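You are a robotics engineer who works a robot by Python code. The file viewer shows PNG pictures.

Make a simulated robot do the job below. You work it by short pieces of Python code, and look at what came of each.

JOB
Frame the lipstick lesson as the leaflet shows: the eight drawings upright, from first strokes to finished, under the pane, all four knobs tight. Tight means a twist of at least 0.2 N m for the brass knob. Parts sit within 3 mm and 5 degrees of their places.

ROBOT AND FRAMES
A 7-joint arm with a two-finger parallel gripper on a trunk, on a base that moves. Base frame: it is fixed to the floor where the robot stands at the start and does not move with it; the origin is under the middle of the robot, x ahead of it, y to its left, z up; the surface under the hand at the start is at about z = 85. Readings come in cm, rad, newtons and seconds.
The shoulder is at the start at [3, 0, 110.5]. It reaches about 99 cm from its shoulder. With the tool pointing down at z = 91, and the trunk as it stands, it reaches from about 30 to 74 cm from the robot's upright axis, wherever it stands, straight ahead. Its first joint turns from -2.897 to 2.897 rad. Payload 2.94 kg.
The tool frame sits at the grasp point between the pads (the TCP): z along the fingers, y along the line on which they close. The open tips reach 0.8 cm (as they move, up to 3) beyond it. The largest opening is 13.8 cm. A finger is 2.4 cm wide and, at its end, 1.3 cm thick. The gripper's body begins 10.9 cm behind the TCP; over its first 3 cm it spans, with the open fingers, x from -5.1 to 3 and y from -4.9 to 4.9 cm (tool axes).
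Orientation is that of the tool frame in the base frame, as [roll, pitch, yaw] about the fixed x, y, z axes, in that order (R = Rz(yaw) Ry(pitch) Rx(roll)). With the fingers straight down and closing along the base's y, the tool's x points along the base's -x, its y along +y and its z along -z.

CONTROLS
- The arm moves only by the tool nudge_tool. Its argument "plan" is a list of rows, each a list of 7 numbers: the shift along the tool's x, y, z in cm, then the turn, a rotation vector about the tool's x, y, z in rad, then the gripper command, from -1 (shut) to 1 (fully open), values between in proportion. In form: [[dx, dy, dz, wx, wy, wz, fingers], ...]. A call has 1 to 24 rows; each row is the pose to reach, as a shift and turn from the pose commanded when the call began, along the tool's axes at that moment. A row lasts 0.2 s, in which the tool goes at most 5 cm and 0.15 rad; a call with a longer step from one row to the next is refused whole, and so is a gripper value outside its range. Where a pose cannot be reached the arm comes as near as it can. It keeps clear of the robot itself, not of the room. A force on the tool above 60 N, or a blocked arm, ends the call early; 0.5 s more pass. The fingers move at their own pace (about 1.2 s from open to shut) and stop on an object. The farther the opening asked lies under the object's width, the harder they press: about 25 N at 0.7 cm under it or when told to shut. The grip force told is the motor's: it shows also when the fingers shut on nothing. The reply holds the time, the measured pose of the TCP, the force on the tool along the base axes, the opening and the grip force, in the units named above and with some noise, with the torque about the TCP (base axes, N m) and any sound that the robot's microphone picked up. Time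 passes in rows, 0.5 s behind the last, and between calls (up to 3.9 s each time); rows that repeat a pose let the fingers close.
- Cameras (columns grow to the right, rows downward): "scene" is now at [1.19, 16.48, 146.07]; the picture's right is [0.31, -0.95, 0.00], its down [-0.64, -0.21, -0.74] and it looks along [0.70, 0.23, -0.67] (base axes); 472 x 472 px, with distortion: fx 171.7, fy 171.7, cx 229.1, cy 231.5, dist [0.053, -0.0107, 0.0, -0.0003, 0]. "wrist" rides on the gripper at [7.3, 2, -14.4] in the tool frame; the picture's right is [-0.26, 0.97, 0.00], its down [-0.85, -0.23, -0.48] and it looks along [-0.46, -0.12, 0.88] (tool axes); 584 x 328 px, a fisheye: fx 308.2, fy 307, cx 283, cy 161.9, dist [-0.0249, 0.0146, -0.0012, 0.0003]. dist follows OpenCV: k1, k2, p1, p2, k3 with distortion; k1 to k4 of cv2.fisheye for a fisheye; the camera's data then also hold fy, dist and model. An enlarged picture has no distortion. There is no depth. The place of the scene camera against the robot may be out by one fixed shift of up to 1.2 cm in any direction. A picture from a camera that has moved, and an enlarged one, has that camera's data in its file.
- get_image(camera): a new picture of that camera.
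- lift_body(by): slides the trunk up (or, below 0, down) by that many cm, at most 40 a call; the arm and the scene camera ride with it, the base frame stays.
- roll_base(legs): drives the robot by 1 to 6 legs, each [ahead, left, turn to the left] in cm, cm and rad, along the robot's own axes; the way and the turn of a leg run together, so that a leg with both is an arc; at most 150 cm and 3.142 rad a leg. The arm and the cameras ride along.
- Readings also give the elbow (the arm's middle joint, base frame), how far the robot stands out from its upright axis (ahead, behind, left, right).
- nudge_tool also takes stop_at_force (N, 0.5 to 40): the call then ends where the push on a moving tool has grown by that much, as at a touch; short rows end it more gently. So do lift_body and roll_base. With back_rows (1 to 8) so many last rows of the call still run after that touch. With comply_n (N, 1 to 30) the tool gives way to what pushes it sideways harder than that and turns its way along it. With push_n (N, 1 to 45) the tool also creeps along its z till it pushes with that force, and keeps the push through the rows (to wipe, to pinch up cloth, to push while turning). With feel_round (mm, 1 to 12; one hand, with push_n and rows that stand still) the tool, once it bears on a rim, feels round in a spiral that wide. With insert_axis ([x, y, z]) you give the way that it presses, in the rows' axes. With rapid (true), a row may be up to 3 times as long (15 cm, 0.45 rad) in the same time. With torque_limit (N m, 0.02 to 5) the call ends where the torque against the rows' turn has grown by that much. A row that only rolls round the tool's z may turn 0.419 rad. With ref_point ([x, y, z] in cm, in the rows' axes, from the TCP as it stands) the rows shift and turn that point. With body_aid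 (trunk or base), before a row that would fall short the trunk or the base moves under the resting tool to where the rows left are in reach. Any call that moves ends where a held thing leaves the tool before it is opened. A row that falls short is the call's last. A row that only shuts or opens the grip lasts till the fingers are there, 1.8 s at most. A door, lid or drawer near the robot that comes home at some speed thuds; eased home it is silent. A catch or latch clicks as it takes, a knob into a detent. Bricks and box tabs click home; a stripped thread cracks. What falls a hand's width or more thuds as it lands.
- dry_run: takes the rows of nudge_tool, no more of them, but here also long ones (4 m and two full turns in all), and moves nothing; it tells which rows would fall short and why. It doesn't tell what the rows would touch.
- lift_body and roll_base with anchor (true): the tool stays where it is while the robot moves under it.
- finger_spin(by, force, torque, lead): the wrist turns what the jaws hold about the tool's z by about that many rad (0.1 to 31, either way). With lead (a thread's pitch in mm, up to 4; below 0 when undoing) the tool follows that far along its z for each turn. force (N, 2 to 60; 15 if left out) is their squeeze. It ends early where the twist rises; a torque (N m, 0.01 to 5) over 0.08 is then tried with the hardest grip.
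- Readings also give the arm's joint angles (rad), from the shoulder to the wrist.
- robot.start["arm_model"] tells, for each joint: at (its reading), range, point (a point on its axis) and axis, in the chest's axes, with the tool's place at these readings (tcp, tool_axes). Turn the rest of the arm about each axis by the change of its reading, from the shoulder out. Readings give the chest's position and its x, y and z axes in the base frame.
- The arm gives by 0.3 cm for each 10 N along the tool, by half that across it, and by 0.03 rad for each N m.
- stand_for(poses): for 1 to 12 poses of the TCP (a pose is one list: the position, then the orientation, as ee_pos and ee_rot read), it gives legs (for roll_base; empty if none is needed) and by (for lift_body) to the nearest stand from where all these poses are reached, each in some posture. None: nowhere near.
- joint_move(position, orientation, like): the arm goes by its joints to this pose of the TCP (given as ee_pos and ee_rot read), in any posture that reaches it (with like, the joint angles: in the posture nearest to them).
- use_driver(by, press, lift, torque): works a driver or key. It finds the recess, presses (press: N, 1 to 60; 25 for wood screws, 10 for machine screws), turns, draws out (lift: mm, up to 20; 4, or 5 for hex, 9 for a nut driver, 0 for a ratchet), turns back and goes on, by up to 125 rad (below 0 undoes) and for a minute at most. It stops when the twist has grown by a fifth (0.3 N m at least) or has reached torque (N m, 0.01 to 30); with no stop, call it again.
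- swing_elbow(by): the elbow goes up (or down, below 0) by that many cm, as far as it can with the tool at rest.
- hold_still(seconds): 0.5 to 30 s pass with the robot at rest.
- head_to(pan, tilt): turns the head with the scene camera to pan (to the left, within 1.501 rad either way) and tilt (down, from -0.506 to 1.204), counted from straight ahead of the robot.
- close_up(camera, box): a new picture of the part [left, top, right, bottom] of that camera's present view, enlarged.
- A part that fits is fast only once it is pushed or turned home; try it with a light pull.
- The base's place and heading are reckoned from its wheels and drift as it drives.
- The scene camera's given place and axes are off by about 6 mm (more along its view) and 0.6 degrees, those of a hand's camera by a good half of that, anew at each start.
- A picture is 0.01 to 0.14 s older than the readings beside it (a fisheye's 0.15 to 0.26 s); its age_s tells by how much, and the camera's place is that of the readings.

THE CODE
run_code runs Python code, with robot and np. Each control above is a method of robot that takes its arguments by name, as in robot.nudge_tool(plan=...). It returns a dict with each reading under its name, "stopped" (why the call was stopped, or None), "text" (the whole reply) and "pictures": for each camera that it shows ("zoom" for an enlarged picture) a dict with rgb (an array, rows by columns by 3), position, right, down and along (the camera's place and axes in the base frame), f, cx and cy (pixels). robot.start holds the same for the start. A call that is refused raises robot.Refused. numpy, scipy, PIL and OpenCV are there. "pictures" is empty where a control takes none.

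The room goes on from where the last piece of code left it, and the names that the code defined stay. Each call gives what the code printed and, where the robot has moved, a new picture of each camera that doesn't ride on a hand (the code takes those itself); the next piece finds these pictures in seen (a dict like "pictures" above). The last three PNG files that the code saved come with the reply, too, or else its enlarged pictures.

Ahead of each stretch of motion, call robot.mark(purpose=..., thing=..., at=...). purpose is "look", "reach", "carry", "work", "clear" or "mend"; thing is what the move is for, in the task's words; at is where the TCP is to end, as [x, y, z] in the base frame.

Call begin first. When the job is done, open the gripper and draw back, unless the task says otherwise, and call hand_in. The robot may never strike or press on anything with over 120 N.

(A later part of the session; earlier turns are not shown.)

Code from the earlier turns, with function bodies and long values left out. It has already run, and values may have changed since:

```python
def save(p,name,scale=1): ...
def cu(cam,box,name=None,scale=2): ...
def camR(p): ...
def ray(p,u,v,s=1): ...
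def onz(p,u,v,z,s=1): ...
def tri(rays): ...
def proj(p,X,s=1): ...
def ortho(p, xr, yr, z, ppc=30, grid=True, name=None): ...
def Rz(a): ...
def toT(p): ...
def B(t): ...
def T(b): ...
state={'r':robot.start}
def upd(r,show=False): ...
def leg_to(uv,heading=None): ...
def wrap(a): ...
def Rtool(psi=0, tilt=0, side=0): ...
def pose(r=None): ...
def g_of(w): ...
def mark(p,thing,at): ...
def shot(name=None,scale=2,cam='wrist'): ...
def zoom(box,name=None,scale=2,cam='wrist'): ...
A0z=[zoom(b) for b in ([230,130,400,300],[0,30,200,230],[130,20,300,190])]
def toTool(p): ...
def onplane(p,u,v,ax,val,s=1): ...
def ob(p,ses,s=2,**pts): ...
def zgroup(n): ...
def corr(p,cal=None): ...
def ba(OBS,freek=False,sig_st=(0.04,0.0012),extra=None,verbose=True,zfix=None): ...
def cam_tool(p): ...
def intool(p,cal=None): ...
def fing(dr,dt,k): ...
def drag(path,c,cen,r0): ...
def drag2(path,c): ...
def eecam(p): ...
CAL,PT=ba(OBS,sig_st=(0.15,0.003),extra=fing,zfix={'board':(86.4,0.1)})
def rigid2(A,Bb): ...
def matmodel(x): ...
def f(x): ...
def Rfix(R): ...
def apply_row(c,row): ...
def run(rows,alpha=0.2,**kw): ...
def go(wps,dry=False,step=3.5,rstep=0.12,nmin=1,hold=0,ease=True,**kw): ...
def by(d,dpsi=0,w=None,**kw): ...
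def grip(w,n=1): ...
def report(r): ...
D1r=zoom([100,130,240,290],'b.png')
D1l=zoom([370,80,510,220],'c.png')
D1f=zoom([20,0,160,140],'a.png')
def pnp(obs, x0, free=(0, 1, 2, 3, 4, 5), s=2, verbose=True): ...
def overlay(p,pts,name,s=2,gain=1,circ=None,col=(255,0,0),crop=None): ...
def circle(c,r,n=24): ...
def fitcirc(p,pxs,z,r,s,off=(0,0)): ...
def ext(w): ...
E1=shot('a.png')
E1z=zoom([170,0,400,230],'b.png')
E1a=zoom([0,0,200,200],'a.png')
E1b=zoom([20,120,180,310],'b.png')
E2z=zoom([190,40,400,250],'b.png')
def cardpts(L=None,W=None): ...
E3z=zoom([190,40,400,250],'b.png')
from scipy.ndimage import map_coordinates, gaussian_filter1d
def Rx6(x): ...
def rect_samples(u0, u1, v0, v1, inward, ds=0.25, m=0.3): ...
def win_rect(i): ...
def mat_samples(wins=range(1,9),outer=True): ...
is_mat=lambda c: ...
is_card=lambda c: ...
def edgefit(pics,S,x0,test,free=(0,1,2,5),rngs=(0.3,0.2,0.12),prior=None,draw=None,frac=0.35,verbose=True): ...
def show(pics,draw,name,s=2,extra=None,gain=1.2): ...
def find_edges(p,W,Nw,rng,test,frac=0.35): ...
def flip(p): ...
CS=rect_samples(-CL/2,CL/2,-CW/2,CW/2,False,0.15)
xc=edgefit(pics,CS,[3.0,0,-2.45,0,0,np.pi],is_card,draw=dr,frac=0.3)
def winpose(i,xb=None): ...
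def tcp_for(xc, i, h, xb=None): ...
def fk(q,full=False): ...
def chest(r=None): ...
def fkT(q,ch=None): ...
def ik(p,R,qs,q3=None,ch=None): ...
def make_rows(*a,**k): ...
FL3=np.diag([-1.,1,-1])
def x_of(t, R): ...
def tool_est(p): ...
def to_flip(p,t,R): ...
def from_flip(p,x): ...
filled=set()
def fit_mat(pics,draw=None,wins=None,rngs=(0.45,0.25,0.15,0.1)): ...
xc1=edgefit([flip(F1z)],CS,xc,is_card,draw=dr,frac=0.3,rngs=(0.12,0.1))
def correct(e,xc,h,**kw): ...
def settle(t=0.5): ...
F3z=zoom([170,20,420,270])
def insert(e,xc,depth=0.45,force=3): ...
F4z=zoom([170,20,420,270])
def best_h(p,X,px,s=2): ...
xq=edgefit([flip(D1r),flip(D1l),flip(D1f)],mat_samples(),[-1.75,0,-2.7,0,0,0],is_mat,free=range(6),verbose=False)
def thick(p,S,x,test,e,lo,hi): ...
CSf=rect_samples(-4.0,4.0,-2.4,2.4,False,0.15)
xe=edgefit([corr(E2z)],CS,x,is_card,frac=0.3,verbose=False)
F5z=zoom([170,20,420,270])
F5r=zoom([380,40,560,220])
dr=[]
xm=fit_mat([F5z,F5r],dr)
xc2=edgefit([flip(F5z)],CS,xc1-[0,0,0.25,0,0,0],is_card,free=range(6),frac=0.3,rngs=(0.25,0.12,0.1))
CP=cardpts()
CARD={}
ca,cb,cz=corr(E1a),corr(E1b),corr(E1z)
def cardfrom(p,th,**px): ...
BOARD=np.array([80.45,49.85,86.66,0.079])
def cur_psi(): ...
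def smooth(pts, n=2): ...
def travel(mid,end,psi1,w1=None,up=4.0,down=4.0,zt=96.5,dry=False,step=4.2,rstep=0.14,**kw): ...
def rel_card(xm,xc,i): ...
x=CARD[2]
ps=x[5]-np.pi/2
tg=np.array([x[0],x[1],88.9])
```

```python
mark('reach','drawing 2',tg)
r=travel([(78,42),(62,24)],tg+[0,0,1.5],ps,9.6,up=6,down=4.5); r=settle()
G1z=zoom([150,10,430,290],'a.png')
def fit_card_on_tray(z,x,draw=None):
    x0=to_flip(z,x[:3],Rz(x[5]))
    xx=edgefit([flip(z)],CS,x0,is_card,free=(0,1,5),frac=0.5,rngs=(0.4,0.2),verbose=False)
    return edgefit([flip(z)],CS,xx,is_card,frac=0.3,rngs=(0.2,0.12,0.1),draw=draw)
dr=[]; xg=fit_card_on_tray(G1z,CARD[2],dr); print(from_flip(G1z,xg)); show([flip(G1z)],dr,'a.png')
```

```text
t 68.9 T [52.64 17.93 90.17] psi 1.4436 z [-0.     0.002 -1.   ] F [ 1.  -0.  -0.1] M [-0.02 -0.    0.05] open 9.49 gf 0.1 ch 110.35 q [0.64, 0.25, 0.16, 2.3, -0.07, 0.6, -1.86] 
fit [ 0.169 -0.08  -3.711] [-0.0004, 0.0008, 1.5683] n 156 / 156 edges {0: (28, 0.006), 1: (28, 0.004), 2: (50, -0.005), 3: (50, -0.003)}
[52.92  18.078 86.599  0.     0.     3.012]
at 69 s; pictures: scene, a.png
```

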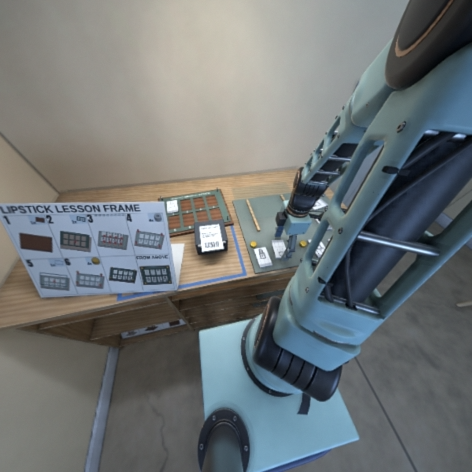

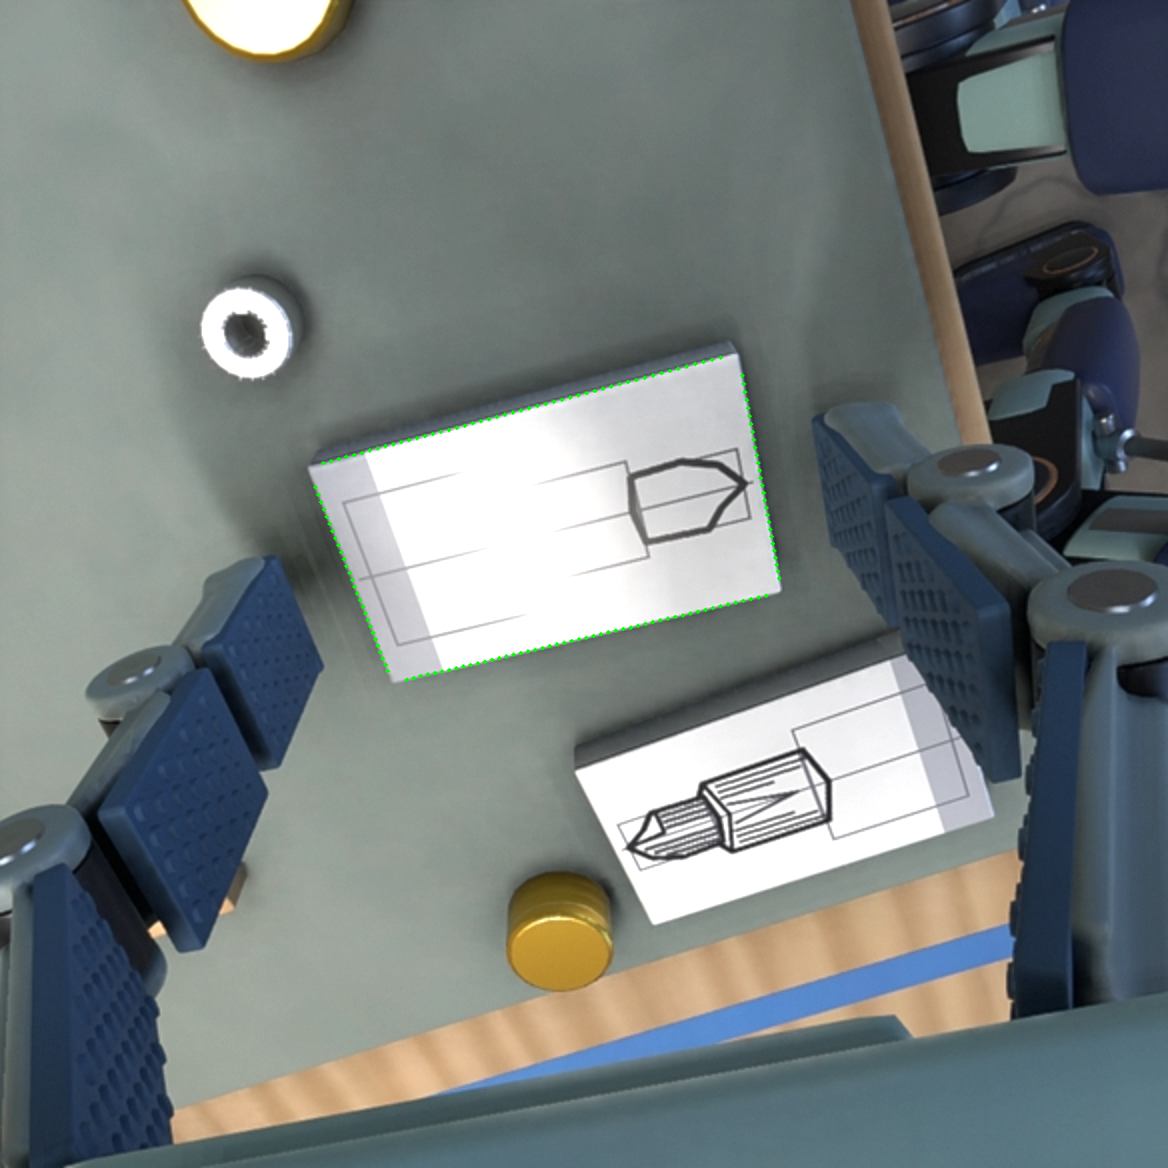

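```python
print('tip z',[onplane(flip(G1z),*px,1,y,2) for px,y in [((274,557),-4.75),((324,668),-4.75)]])
def take(xg,zc=2.32):
    p,R=state['cmd']; d=R@FL3@np.array([xg[0],xg[1],xg[2]+zc])
    go([(p+d,R,9.0)],step=1.0); return grip(7.3)
r=take(xg)
def card_in_hand(yaw,name=None):
    z=zoom([170,40,400,270]); dr=[]
    xx=edgefit([flip(z)],CS,[0,0,-2.32,0,0,yaw],is_card,free=(0,1,5),frac=0.5,rngs=(0.4,0.2),verbose=False)
    xx=edgefit([flip(z)],CS,xx,is_card,frac=0.3,rngs=(0.2,0.12,0.1),draw=dr)
    if name: show([flip(z)],dr,name)
    return xx
xc=card_in_hand(np.pi/2,'a.png')
def tcp_for(xc,i,h):
    psi=wrap(BOARD[3]-xc[5]); return winpose(i)+[0,0,1.0+h]-Rz(psi)@xc[:3],psi
tg,psi=tcp_for(xc,2,0.5); print(tg,psi)
travel([(66,27),(80,44)],tg,psi,up=6,down=5,dry=True)
```

```text
tip z [array([-1.217, -4.75 , -2.236]), array([ 1.176, -4.75 , -2.341])]
t 70.2 T [52.75 17.96 88.9 ] psi 1.4436 z [-0.001  0.    -1.   ] F [ 0.3 -0.1 -0.3] M [-0.01 -0.01  0.  ] open 9.0 gf 0.0 ch 110.35 q [0.62, 0.28, 0.15, 2.31, -0.08, 0.56, -1.84] 
t 71.4 T [52.81 17.98 88.91] psi 1.4426 z [ 0.005 -0.003 -1.   ] F [ 0.4 -0.3  0.7] M [ 0.02 -0.01 -0.01] open 8.01 gf 24.4 ch 110.35 q [0.62, 0.28, 0.15, 2.32, -0.08, 0.55, -1.84] 
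   > mean force: [0.0, -0.06, 0.37]
fit [-0.058 -0.009 -2.383] [0.0, 0.0, 1.5652] n 142 / 146 edges {0: (18, 0.002), 1: (26, 0.0), 2: (50, -0.001), 3: (48, -0.0)}
[84.217 53.2   90.543] -1.4862457134155436
24 every row is in reach
at 71 s; pictures: scene, a.png
```

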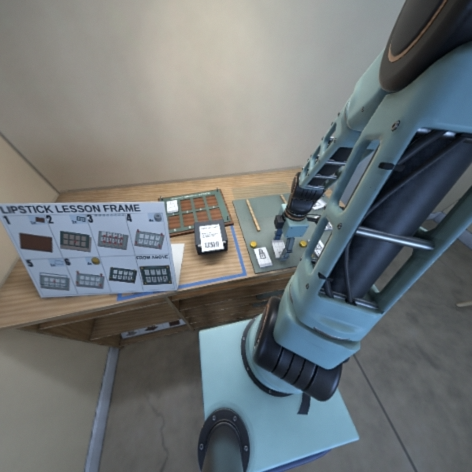

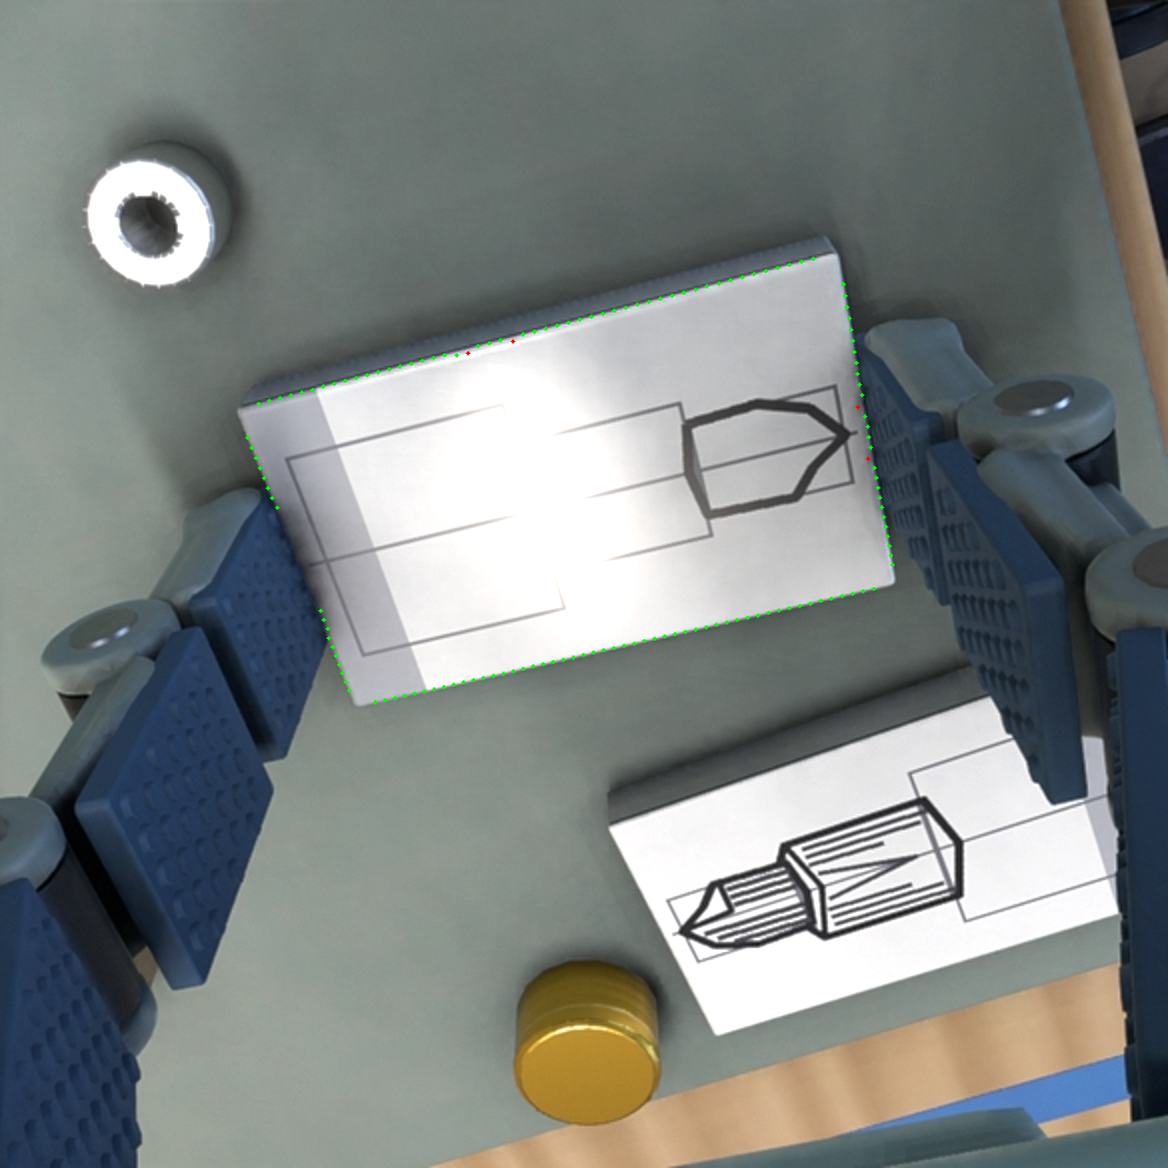

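```python
def measure(i,xc,name='a.png'):
    zc=zoom([170,40,400,270]); za=zoom([30,30,230,230]); zb_=zoom([350,30,530,210]); dr=[]
    xm=fit_mat([zc,za,zb_],dr)
    xc2=edgefit([flip(zc)],CS,xc,is_card,free=range(6),frac=0.3,rngs=(0.2,0.12,0.1),draw=dr,prior={3:(xc[3],0.004),4:(xc[4],0.004)})
    if name: show([flip(zc),flip(za),flip(zb_)],dr,name,1)
    return rel_card(xm,xc2,i),xc2
mark('carry','drawing 2',tg-[0,0,0.9])
r=travel([(66,27),(80,44)],tg,psi,up=6,down=5); r=settle()
e,xc=measure(2,xc)
```

```text
t 76.7 T [84.27 53.39 90.66] psi -1.4846 z [ 0.004  0.003 -1.   ] F [ 0.1 -0.1  0.6] M [-0.03 -0.01  0.02] open 8.01 gf 24.0 ch 110.35 q [-0.4, 0.96, -0.22, 1.02, 0.2, 1.18, 1.69] 
fit [ 3.195 -4.    -4.02 ] [-0.0042, 0.0002, 1.5647] n 610 / 613 edges {0: (72, -0.003), 1: (133, 0.0), 2: (121, -0.006), 3: (181, -0.005), 4: (50, -0.002), 5: (34, 0.016), 7: (19, 0.0)}
 mat in table axes [80.487 49.81  86.639  0.003  0.001  0.079]
fit [-0.056 -0.02  -2.383] [0.0068, 0.0018, 1.5677] n 143 / 145 edges {0: (15, 0.002), 1: (28, 0.002), 2: (50, -0.0), 3: (50, 0.0)}
 card against window [-0.046  0.177  0.654] tilt [0.0016, -0.0109] yaw 0.0029
at 77 s; pictures: scene, a.png
```

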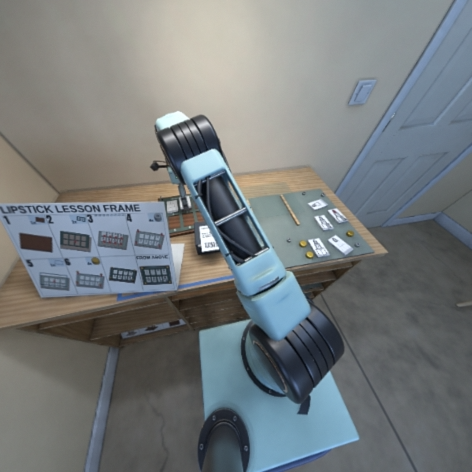

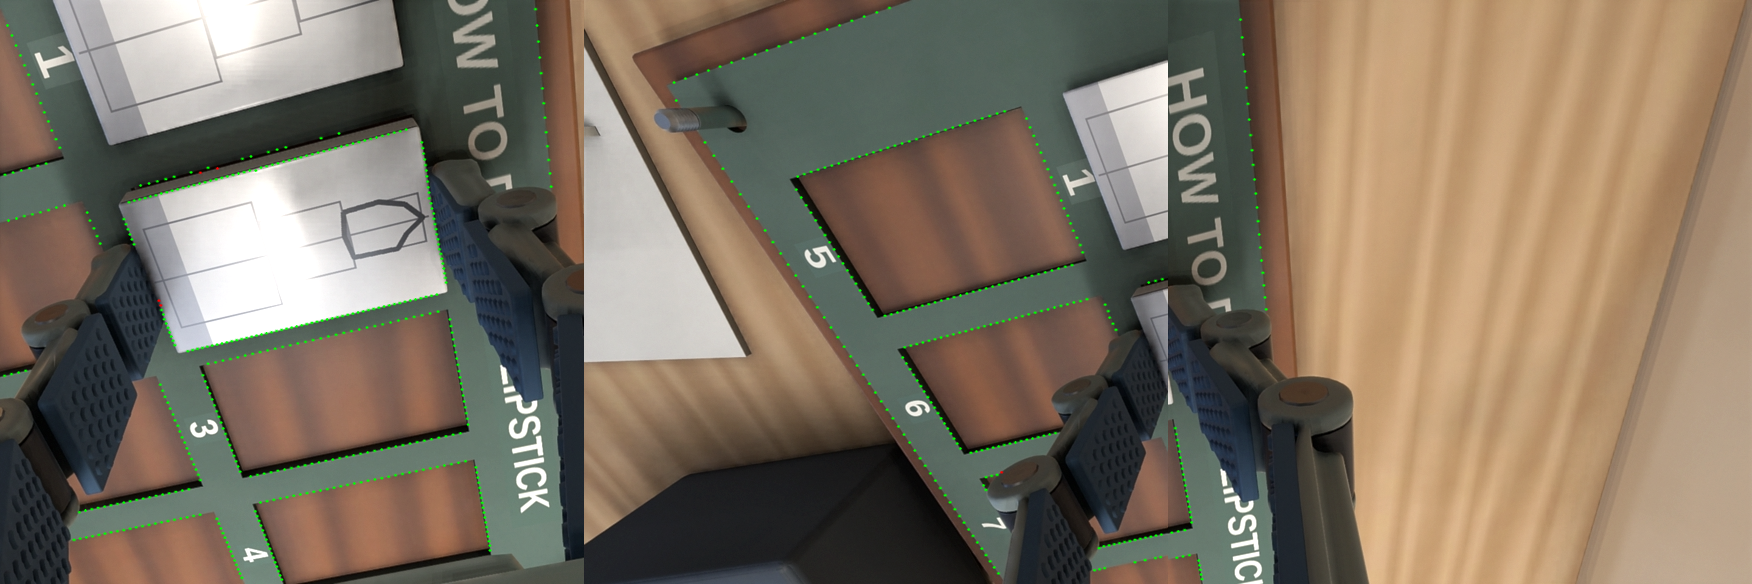

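```python
r=insert(e,xc,depth=0.5); r=settle()
e2,xc2=measure(2,xc)
```

```text
t 78.8 T [84.2  53.04 89.66] psi -1.4846 z [ 0.002  0.002 -1.   ] F [-0.3  0.8  1.4] M [-0.01  0.03 -0.02] open 8.01 gf 24.0 ch 110.35 q [-0.4, 0.98, -0.22, 1.02, 0.2, 1.16, 1.69] 
fit [ 2.96  -4.036 -2.975] [-0.0029, 0.0012, 1.5646] n 616 / 622 edges {0: (80, -0.004), 1: (125, 0.001), 2: (117, -0.006), 3: (188, -0.005), 4: (49, -0.004), 5: (41, 0.016), 7: (16, 0.0)}
 mat in table axes [80.431 49.753 86.684  0.002  0.001  0.08 ]
fit [-0.061 -0.019 -2.375] [0.0074, 0.0023, 1.5679] n 143 / 144 edges {0: (15, 0.001), 1: (28, 0.001), 2: (50, -0.0), 3: (50, 0.0)}
 card against window [-0.003 -0.053 -0.392] tilt [0.0012, -0.0103] yaw 0.0033
at 79 s; pictures: scene, a.png
```

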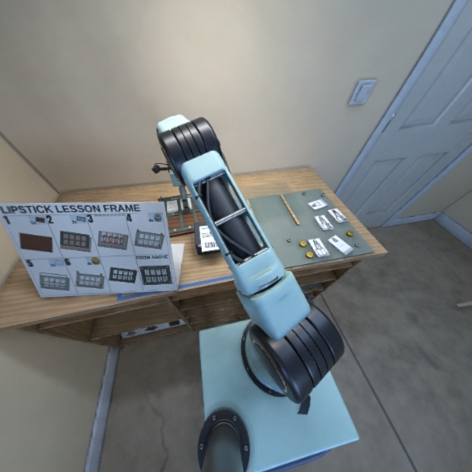

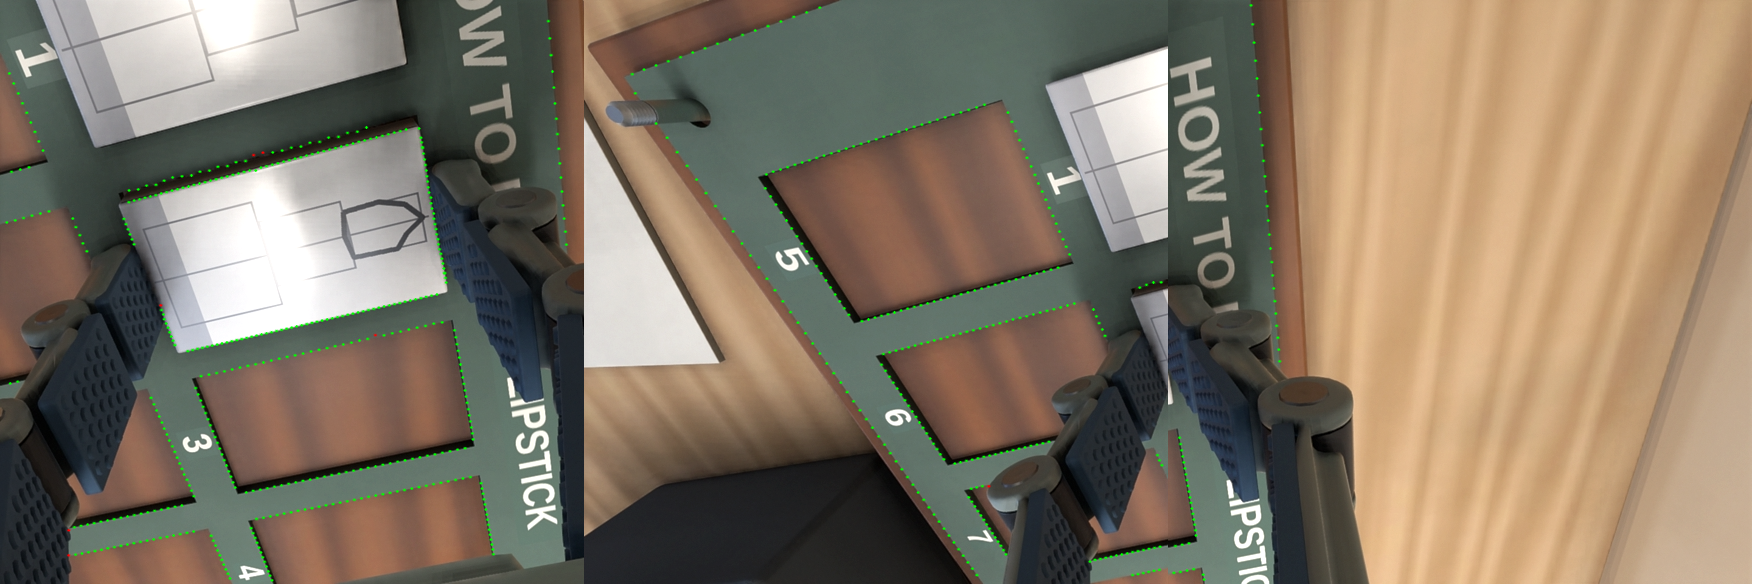

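```python
def release_card(i,w=8.7):
    p=state['cmd'][0]; mark('clear','drawing %d'%i,p+[0,0,5])
    r=run([[0,0,-0.08,0,0,0,g_of(w)]]); filled.add(i); return r
def fetch(i,mid,dv=0,w=9.6,name='b.png'):
    x=CARD[i]; ps=wrap(x[5]-np.pi/2); off=Rz(x[5])@np.array([0,dv,0]); tg=np.array([x[0],x[1],88.9])+off
    mark('reach','drawing %d'%i,tg)
    r=travel(mid,tg+[0,0,1.5],ps,w,up=6,down=4.5); assert not r['stopped']; settle()
    z=zoom([150,10,430,290]); dr=[]; xg=fit_card_on_tray(z,x,dr); show([flip(z)],dr,name,1); print(' card in table axes',from_flip(z,xg))
    assert abs(xg[0]+dv)<0.6 and abs(xg[1])<0.45 and abs(wrap(xg[5]-np.pi/2))<0.06 and abs(xg[2]+3.82)<0.45, xg
    p,R=state['cmd']; d=R@FL3@np.array([xg[0]+dv,xg[1],xg[2]+2.36])
    go([(p+d,Rz(wrap(xg[5]-np.pi/2))@R,min(w,9.0))],step=1.0); r=grip(7.3)
    assert abs(r['opening']-8)<0.2
    z=zoom([170,40,400,270]); xx=edgefit([flip(z)],CS,[-dv,0,-2.36,0,0,np.pi/2],is_card,free=(0,1,5),frac=0.5,rngs=(0.3,0.2),verbose=False)
    return edgefit([flip(z)],CS,xx,is_card,frac=0.3,rngs=(0.2,0.12,0.1))
def bring(i,xc,mid,h=0.5):
    tg,psi=tcp_for(xc,i,h); mark('carry','drawing %d'%i,tg-[0,0,h+0.4])
    r=travel(mid,tg,psi,up=6,down=5); assert not r['stopped']; settle()
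    return measure(i,xc)
release_card(2)
xc=fetch(3,[(78,38),(60,8)])
e,xc=bring(3,xc,[(62,10),(80,38)])
```

```text
t 79.9 T [84.2  52.92 89.54] psi -1.4936 z [ 0.001  0.002 -1.   ] F [-0.2  0.4  0.1] M [0.01 0.01 0.03] open 8.68 gf 0.0 ch 110.35 q [-0.4, 0.98, -0.22, 1.02, 0.2, 1.16, 1.7] 
t 84.4 T [50.32 -6.16 90.32] psi -1.2026 z [ 0.003  0.    -1.   ] F [0.4 0.1 0.5] M [-0.03  0.02 -0.04] open 9.51 gf 0.1 ch 110.35 q [0.7, 0.56, -0.35, 1.81, 0.26, 0.82, 0.04] 
fit [ 0.052  0.121 -3.823] [-0.0024, 0.0025, 1.5701] n 156 / 156 edges {0: (28, 0.005), 1: (28, 0.004), 2: (50, -0.005), 3: (50, -0.004)}
 card in table axes [50.491 -6.271 86.476  0.     0.     0.367]
t 85.6 T [50.39 -6.26 88.85] psi -1.2026 z [ 0.002 -0.    -1.   ] F [-0.6  0.2 -0.4] M [-0.01  0.    0.02] open 9.02 gf 0.0 ch 110.35 q [0.7, 0.59, -0.34, 1.81, 0.27, 0.78, 0.03] 
t 86.8 T [50.38 -6.25 88.87] psi -1.2026 z [ 0.003 -0.001 -1.   ] F [ 0.4 -0.2  0.1] M [ 0.04 -0.01  0.03] open 8.0 gf 24.0 ch 110.35 q [0.7, 0.59, -0.34, 1.81, 0.27, 0.78, 0.03] 
   > mean force: [0.09, -0.08, 0.35]
fit [ 0.008 -0.023 -2.378] [0.0, 0.0, 1.5715] n 144 / 146 edges {0: (18, 0.005), 1: (26, 0.009), 2: (50, -0.001), 3: (50, -0.001)}
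t 91.0 T [84.87 47.14 90.51] psi -1.4966 z [ 0.001  0.002 -1.   ] F [-0.2 -0.9 -0.2] M [ 0.   -0.03 -0.01] open 8.0 gf 24.4 ch 110.35 q [-0.32, 0.94, -0.25, 1.08, 0.22, 1.14, 1.59] 
fit [-3.025 -4.129 -3.924] [-0.0037, -0.0011, 1.5751] n 588 / 592 edges {0: (78, -0.006), 1: (99, 0.0), 2: (148, 0.004), 3: (127, -0.004), 4: (58, -0.002), 5: (33, 0.022), 6: (45, 0.02)}
 mat in table axes [80.394 49.695 86.633  0.001  0.002  0.079]
fit [ 0.005 -0.021 -2.369] [-0.0001, 0.0032, 1.5715] n 147 / 147 edges {0: (19, 0.002), 1: (28, 0.002), 2: (50, -0.001), 3: (50, -0.0)}
 card against window [0.083 0.055 0.567] tilt [0.0043, -0.0036] yaw -0.0036
at 92 s; pictures: scene, b.png, a.png
```

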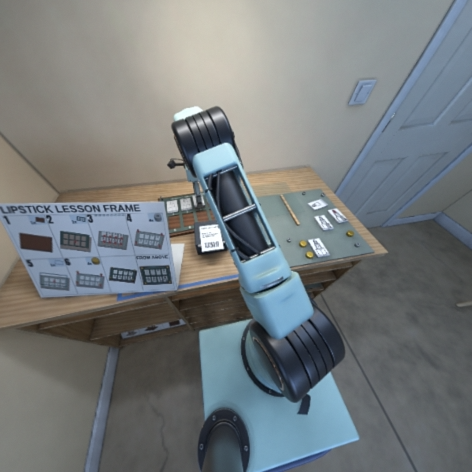

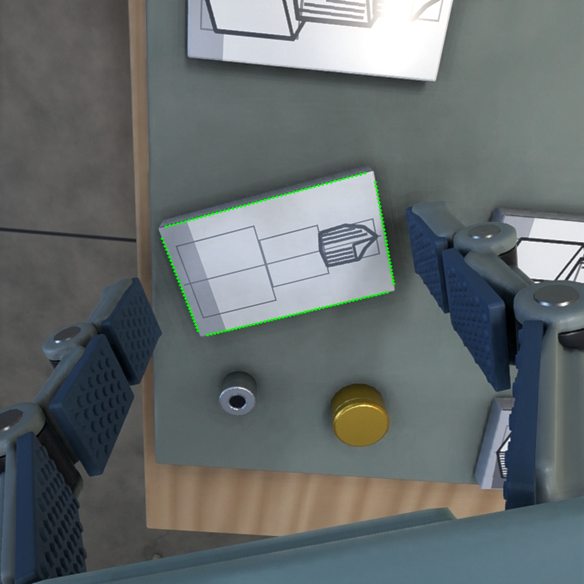

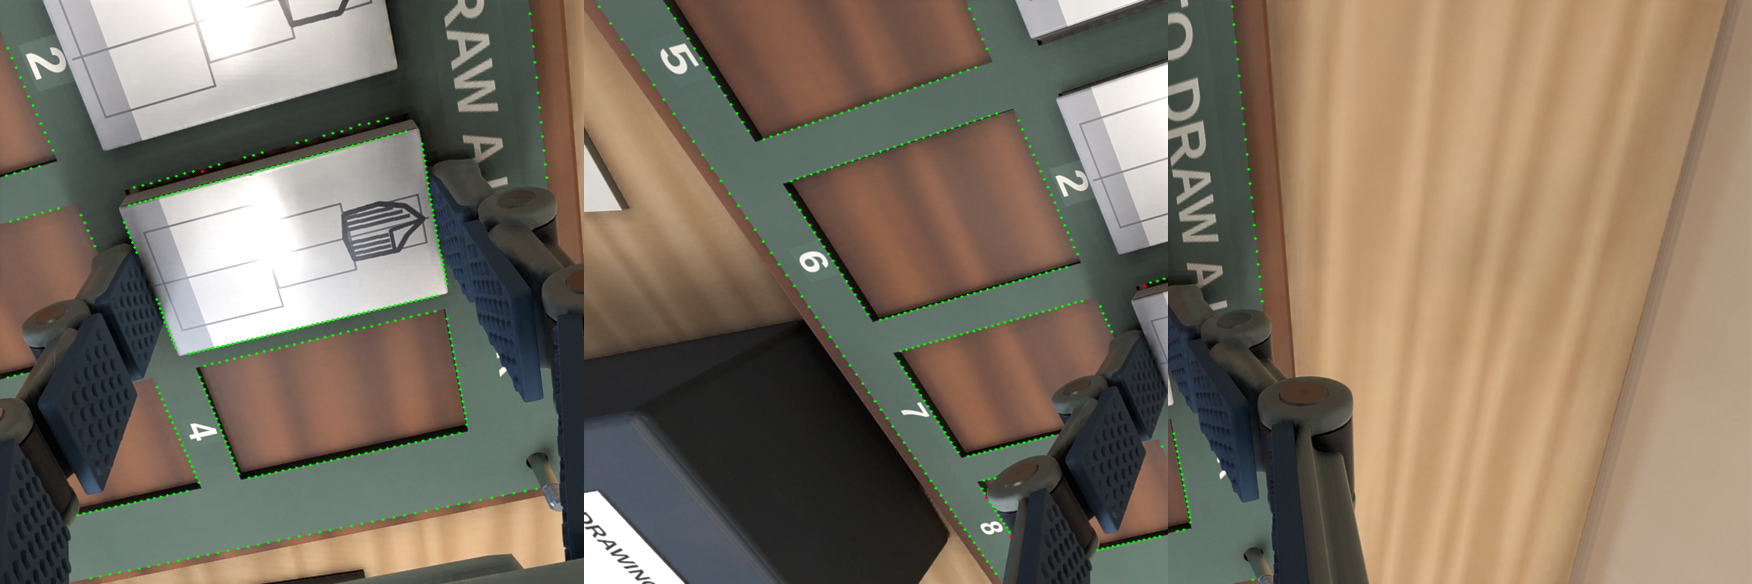

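```python
def seat(i,e,xc):
    r=insert(e,xc,depth=0.5); settle()
    e2,xc2=measure(i,xc,'c.png'); assert e2[2]<-0.22, 'not seated'
    return e2
seat(3,e,xc); release_card(3)
xc=fetch(4,[(81,33),(76,4)])
e,xc=bring(4,xc,[(77,4),(83,30)])
```

```text
t 93.3 T [84.65 47.08 89.74] psi -1.4966 z [ 0.001  0.002 -1.   ] F [-0.5  0.8  0.9] M [-0.01  0.01  0.  ] open 8.0 gf 23.8 ch 110.35 q [-0.32, 0.94, -0.25, 1.1, 0.22, 1.12, 1.58] 
fit [-3.111 -4.    -2.945] [-0.0037, -0.0008, 1.5749] n 589 / 592 edges {0: (80, -0.006), 1: (101, -0.0), 2: (149, 0.001), 3: (131, -0.003), 4: (53, -0.002), 5: (40, 0.024), 6: (35, 0.021)}
 mat in table axes [80.4   49.77  86.75   0.     0.001  0.078]
fit [ 0.001 -0.02  -2.361] [-0.0002, 0.0035, 1.5715] n 145 / 146 edges {0: (17, 0.001), 1: (28, 0.0), 2: (50, -0.0), 3: (50, 0.0)}
 card against window [-0.041 -0.024 -0.404] tilt [0.0043, -0.0035] yaw -0.0035
t 94.3 T [84.64 47.07 89.75] psi -1.4866 z [ 0.001  0.002 -1.   ] F [-0.1 -0.2 -0.5] M [ 0.02 -0.01 -0.01] open 8.7 gf 0.1 ch 110.35 q [-0.32, 0.94, -0.25, 1.1, 0.22, 1.12, 1.58] 
t 98.2 T [73.65 -9.2  90.4 ] psi 0.2516 z [-0.002  0.002 -1.   ] F [-0.3 -0.   0.1] M [-0.   -0.01 -0.03] open 9.61 gf 0.2 ch 110.35 q [0.72, 1.05, 0.04, 0.85, -0.03, 1.25, -0.93] 
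fit [-0.018  0.048 -3.864] [-0.0013, -0.0001, 1.5663] n 156 / 156 edges {0: (28, 0.005), 1: (28, 0.004), 2: (50, -0.004), 3: (50, -0.003)}
 card in table axes [73.658 -9.142 86.532  0.     0.     1.817]
t 99.4 T [73.69 -9.19 88.89] psi 0.2436 z [-0.002  0.002 -1.   ] F [-0.9  0.2  0. ] M [0. 0. 0.] open 9.01 gf 0.0 ch 110.35 q [0.72, 1.06, 0.04, 0.87, -0.03, 1.22, -0.92] 
t 100.5 T [73.53 -9.25 88.95] psi 0.2436 z [-0.002  0.002 -1.   ] F [-0.4  0.6  0.3] M [ 0.01 -0.03  0.01] open 8.03 gf 24.4 ch 110.35 q [0.72, 1.06, 0.04, 0.87, -0.03, 1.22, -0.92] 
   > mean force: [-0.06, 0.16, 0.57]
fit [ 0.084 -0.012 -2.452] [0.0, 0.0, 1.5756] n 128 / 133 edges {0: (14, 0.003), 1: (14, 0.001), 2: (50, -0.001), 3: (50, -0.001)}
t 104.2 T [85.16 40.83 90.78] psi -1.4936 z [ 0.005  0.    -1.   ] F [-0.3 -0.1 -0.1] M [-0.01  0.04  0.03] open 8.03 gf 24.2 ch 110.35 q [-0.24, 0.92, -0.27, 1.13, 0.23, 1.12, 1.48] 
fit [-9.23  -4.006 -3.92 ] [-0.0036, 0.0018, 1.5733] n 397 / 398 edges {0: (50, -0.005), 1: (44, -0.003), 2: (85, -0.008), 3: (95, -0.01), 4: (47, -0.001), 5: (34, 0.001), 6: (42, 0.003)}
 mat in table axes [80.481 49.642 86.755 -0.001 -0.     0.08 ]
fit [ 0.088 -0.017 -2.466] [0.0007, 0.0015, 1.5758] n 146 / 146 edges {0: (18, 0.002), 1: (28, 0.0), 2: (50, -0.0), 3: (50, -0.0)}
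 card against window [-0.046 -0.024  0.485] tilt [-0.0002, -0.0043] yaw 0.0025
at 105 s; pictures: scene, c.png, b.png, a.png
```

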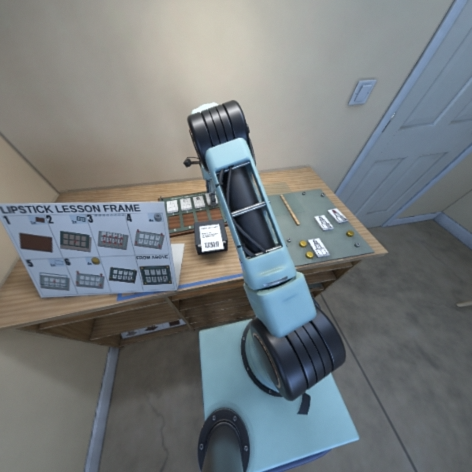

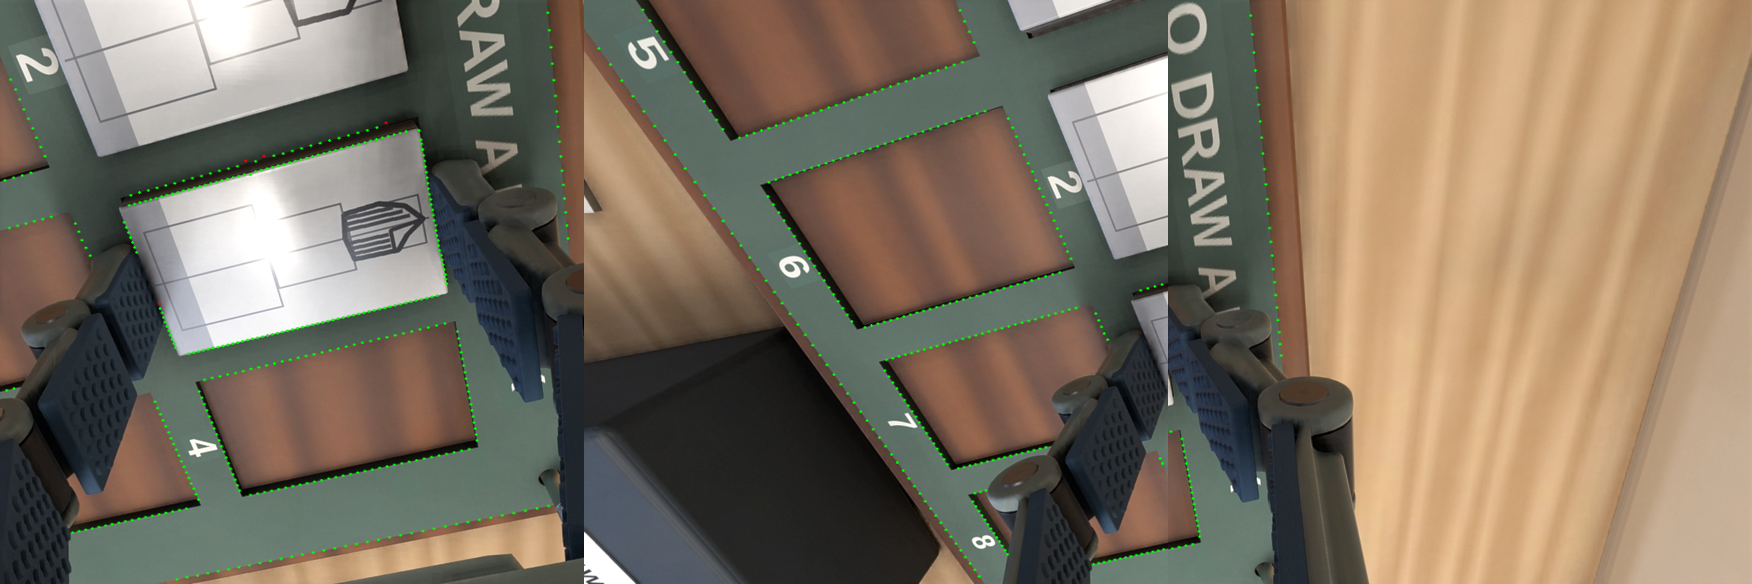

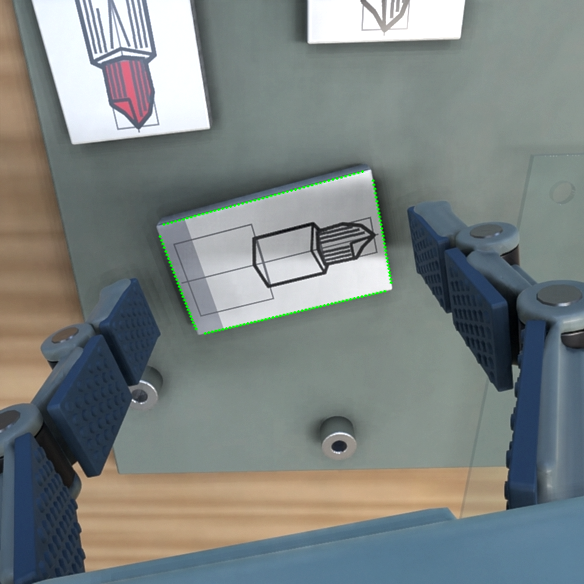

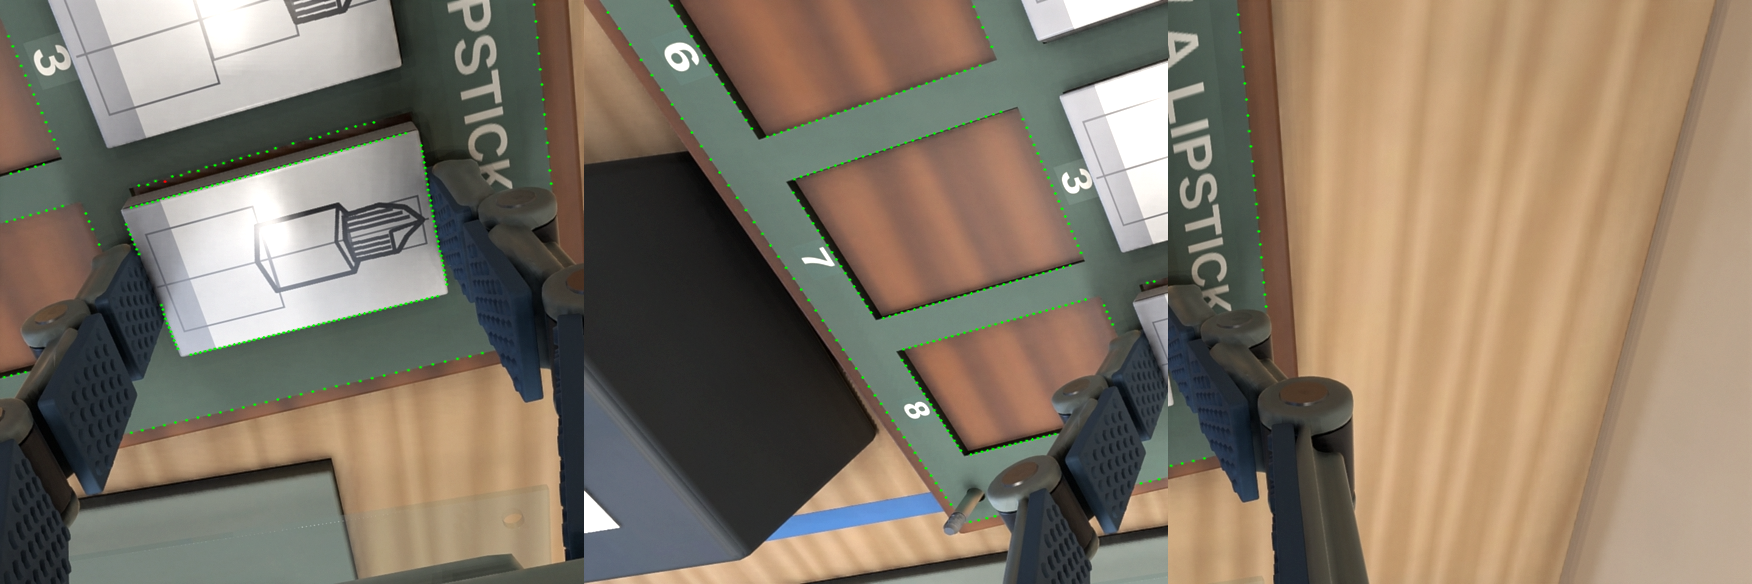

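```python
def fetch(i,mid,dv=0,w=9.6,name='b.png'):
    x=CARD[i]; ps=wrap(x[5]-np.pi/2); off=Rz(x[5])@np.array([0,dv,0]); tg=np.array([x[0],x[1],88.9])+off
    mark('reach','drawing %d'%i,tg)
    r=travel(mid,tg+[0,0,2.0],ps,w,up=6,down=4.2); assert not r['stopped']; settle()
    z=zoom([150,10,430,290]); dr=[]; xg=fit_card_on_tray(z,x,dr); show([flip(z)],dr,name,1); print(' card in table axes',from_flip(z,xg))
    assert abs(xg[0]-dv)<0.6 and abs(xg[1])<0.45 and abs(wrap(xg[5]-np.pi/2))<0.06 and abs(xg[2]+4.32)<0.45, xg
    p,R=state['cmd']; d=R@FL3@np.array([xg[0]-dv,xg[1],xg[2]+2.33]); R2=Rz(wrap(xg[5]-np.pi/2))@R
    go([(p+d*[1,1,0.4],R2,min(w,9.0)),(p+d,R2)],step=1.0); r=grip(7.3)
    assert abs(r['opening']-8)<0.2
    z=zoom([170,40,400,270]); xx=edgefit([flip(z)],CS,[dv,0,-2.36,0,0,np.pi/2],is_card,free=(0,1,5),frac=0.5,rngs=(0.3,0.2),verbose=False)
    return edgefit([flip(z)],CS,xx,is_card,frac=0.3,rngs=(0.2,0.12,0.1))
seat(4,e,xc)
x=CARD[5]; travel([(74,30),(60,25)],[x[0],x[1]-0.7,88.9],x[5]-np.pi/2,9,up=6,down=6,dry=True)
c=corr(G1z); print('knob 1',onz(c,560,946,87.3,2),onz(c,560,990,87.3,2),'card5',[onz(c,*px,86.58,2) for px in [(576,770),(656,924),(993,815)]])
```

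```text
t 106.2 T [85.13 40.98 89.82] psi -1.5016 z [ 0.004 -0.001 -1.   ] F [ 0.2 -0.4 -0.2] M [-0.02  0.01 -0.01] open 8.03 gf 24.3 ch 110.35 q [-0.24, 0.93, -0.26, 1.13, 0.24, 1.11, 1.49] 
fit [-9.196 -4.105 -3.062] [-0.0034, 0.0012, 1.5822] n 404 / 405 edges {0: (50, -0.006), 1: (43, -0.005), 2: (80, -0.008), 3: (100, -0.009), 4: (45, -0.002), 5: (42, 0.0), 6: (44, 0.004)}
 mat in table axes [80.444 49.81  86.724  0.    -0.     0.081]
fit [ 0.085 -0.016 -2.46 ] [0.0009, 0.0022, 1.5758] n 144 / 147 edges {0: (17, 0.001), 1: (27, 0.001), 2: (50, 0.0), 3: (50, 0.0)}
 card against window [-0.025 -0.024 -0.373] tilt [0.001, -0.0044] yaw -0.0063
13 every row is in reach
knob 1 [56.445 27.317 87.3  ] [56.967 28.596 87.3  ] card5 [array([54.481, 23.421, 86.58 ]), array([54.381, 28.185, 86.58 ]), array([46.505, 28.009, 86.58 ])]
at 107 s; pictures: scene, c.png
```

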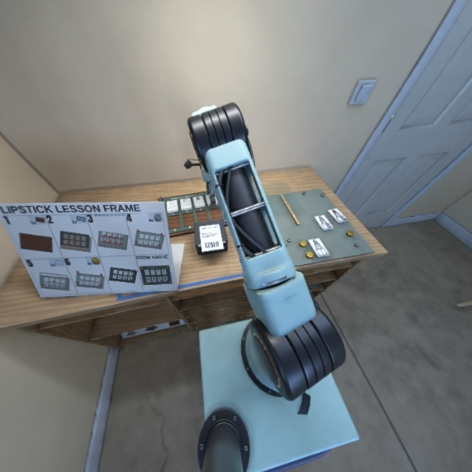

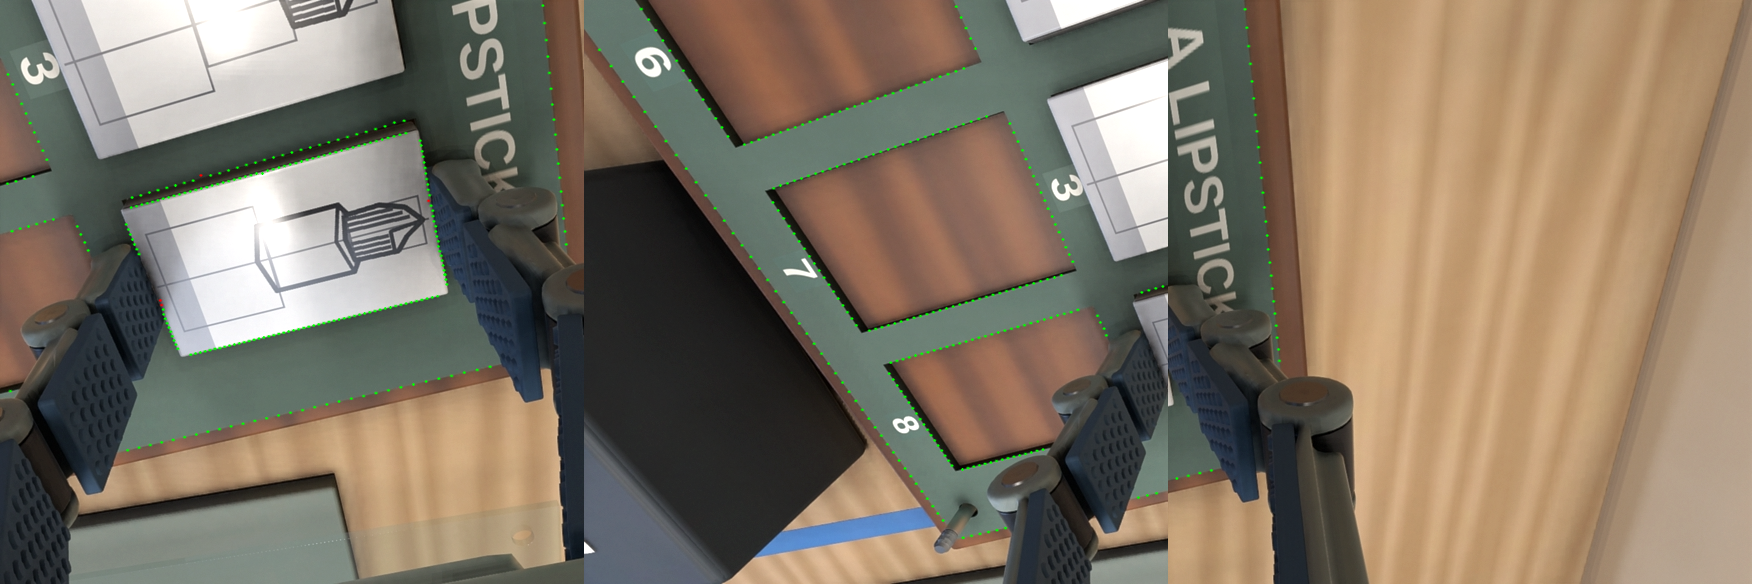

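```python
_ins=insert
def insert(e,xc,**k):
    e=e.copy()
    if abs(e[5])<0.004: e[5]=0
    return _ins(e,xc,**k)
release_card(4)
CARD[5][:2]=[50.47,25.7]
xc=fetch(5,[(74,30),(60,25)],dv=-1.2,w=9.0)
e,xc=bring(5,xc,[(66,26),(77,36,97),(76,50,97)],h=0.9)
```

```text
t 107.2 T [85.13 40.98 89.84] psi -1.4996 z [ 0.004 -0.001 -1.   ] F [ 0.4  0.5 -0.2] M [-0.01 -0.03 -0.01] open 8.71 gf 0.1 ch 110.35 q [-0.24, 0.93, -0.26, 1.13, 0.24, 1.11, 1.49] 
t 110.3 T [50.56 24.46 90.96] psi -1.5606 z [-0.002 -0.001 -1.   ] F [ 0.3  0.3 -0.5] M [0.   0.   0.05] open 8.99 gf 0.1 ch 110.35 q [-0.08, 0.14, -0.43, 2.44, 0.11, 0.57, 1.14] 
fit [-1.113 -0.003 -4.386] [0.0014, 0.0003, 1.5743] n 156 / 156 edges {0: (28, 0.006), 1: (28, 0.007), 2: (50, -0.006), 3: (50, -0.005)}
 card in table axes [50.466 25.543 86.593  0.     0.     0.014]
t 111.8 T [50.59 24.45 88.82] psi -1.5606 z [-0.003 -0.001 -1.   ] F [-0.2  0.1  0.5] M [0.01 0.04 0.01] open 8.99 gf 0.0 ch 110.35 q [-0.06, 0.2, -0.41, 2.45, 0.17, 0.51, 1.08] 
t 112.9 T [50.58 24.45 88.84] psi -1.5606 z [-0.003 -0.001 -1.   ] F [ 0.3 -0.1 -0.2] M [-0.01 -0.01  0.04] open 8.0 gf 24.0 ch 110.35 q [-0.06, 0.2, -0.41, 2.45, 0.17, 0.51, 1.08] 
   > mean force: [0.21, 0.09, -0.07]
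fit [-1.193 -0.018 -2.367] [0.0, 0.0, 1.5738] n 146 / 151 edges {0: (22, 0.004), 1: (24, 0.004), 2: (50, -0.001), 3: (50, -0.001)}
t 116.6 T [74.24 57.44 90.89] psi -1.4936 z [ 0.006  0.    -1.   ] F [-0.7 -0.5 -0.6] M [-0.03 -0.01 -0.03] open 8.0 gf 24.4 ch 110.35 q [-0.58, 0.73, -0.24, 1.46, 0.19, 0.97, 1.79] 
fit [ 8.151  5.648 -4.26 ] [-0.0052, 0.0013, 1.5708] n 396 / 397 edges {0: (36, -0.012), 1: (64, -0.003), 2: (61, -0.006), 3: (96, -0.004), 4: (59, -0.002), 5: (51, 0.0), 7: (29, -0.0)}
 mat in table axes [80.459 49.737 86.65   0.002 -0.001  0.078]
fit [-1.196 -0.013 -2.35 ] [0.0008, 0.0069, 1.5737] n 154 / 156 edges {0: (28, 0.001), 1: (27, -0.002), 2: (50, 0.001), 3: (49, 0.001)}
 card against window [-0.095  0.054  0.868] tilt [0.0056, -0.006] yaw 0.0029
at 117 s; pictures: scene, b.png, a.png
```

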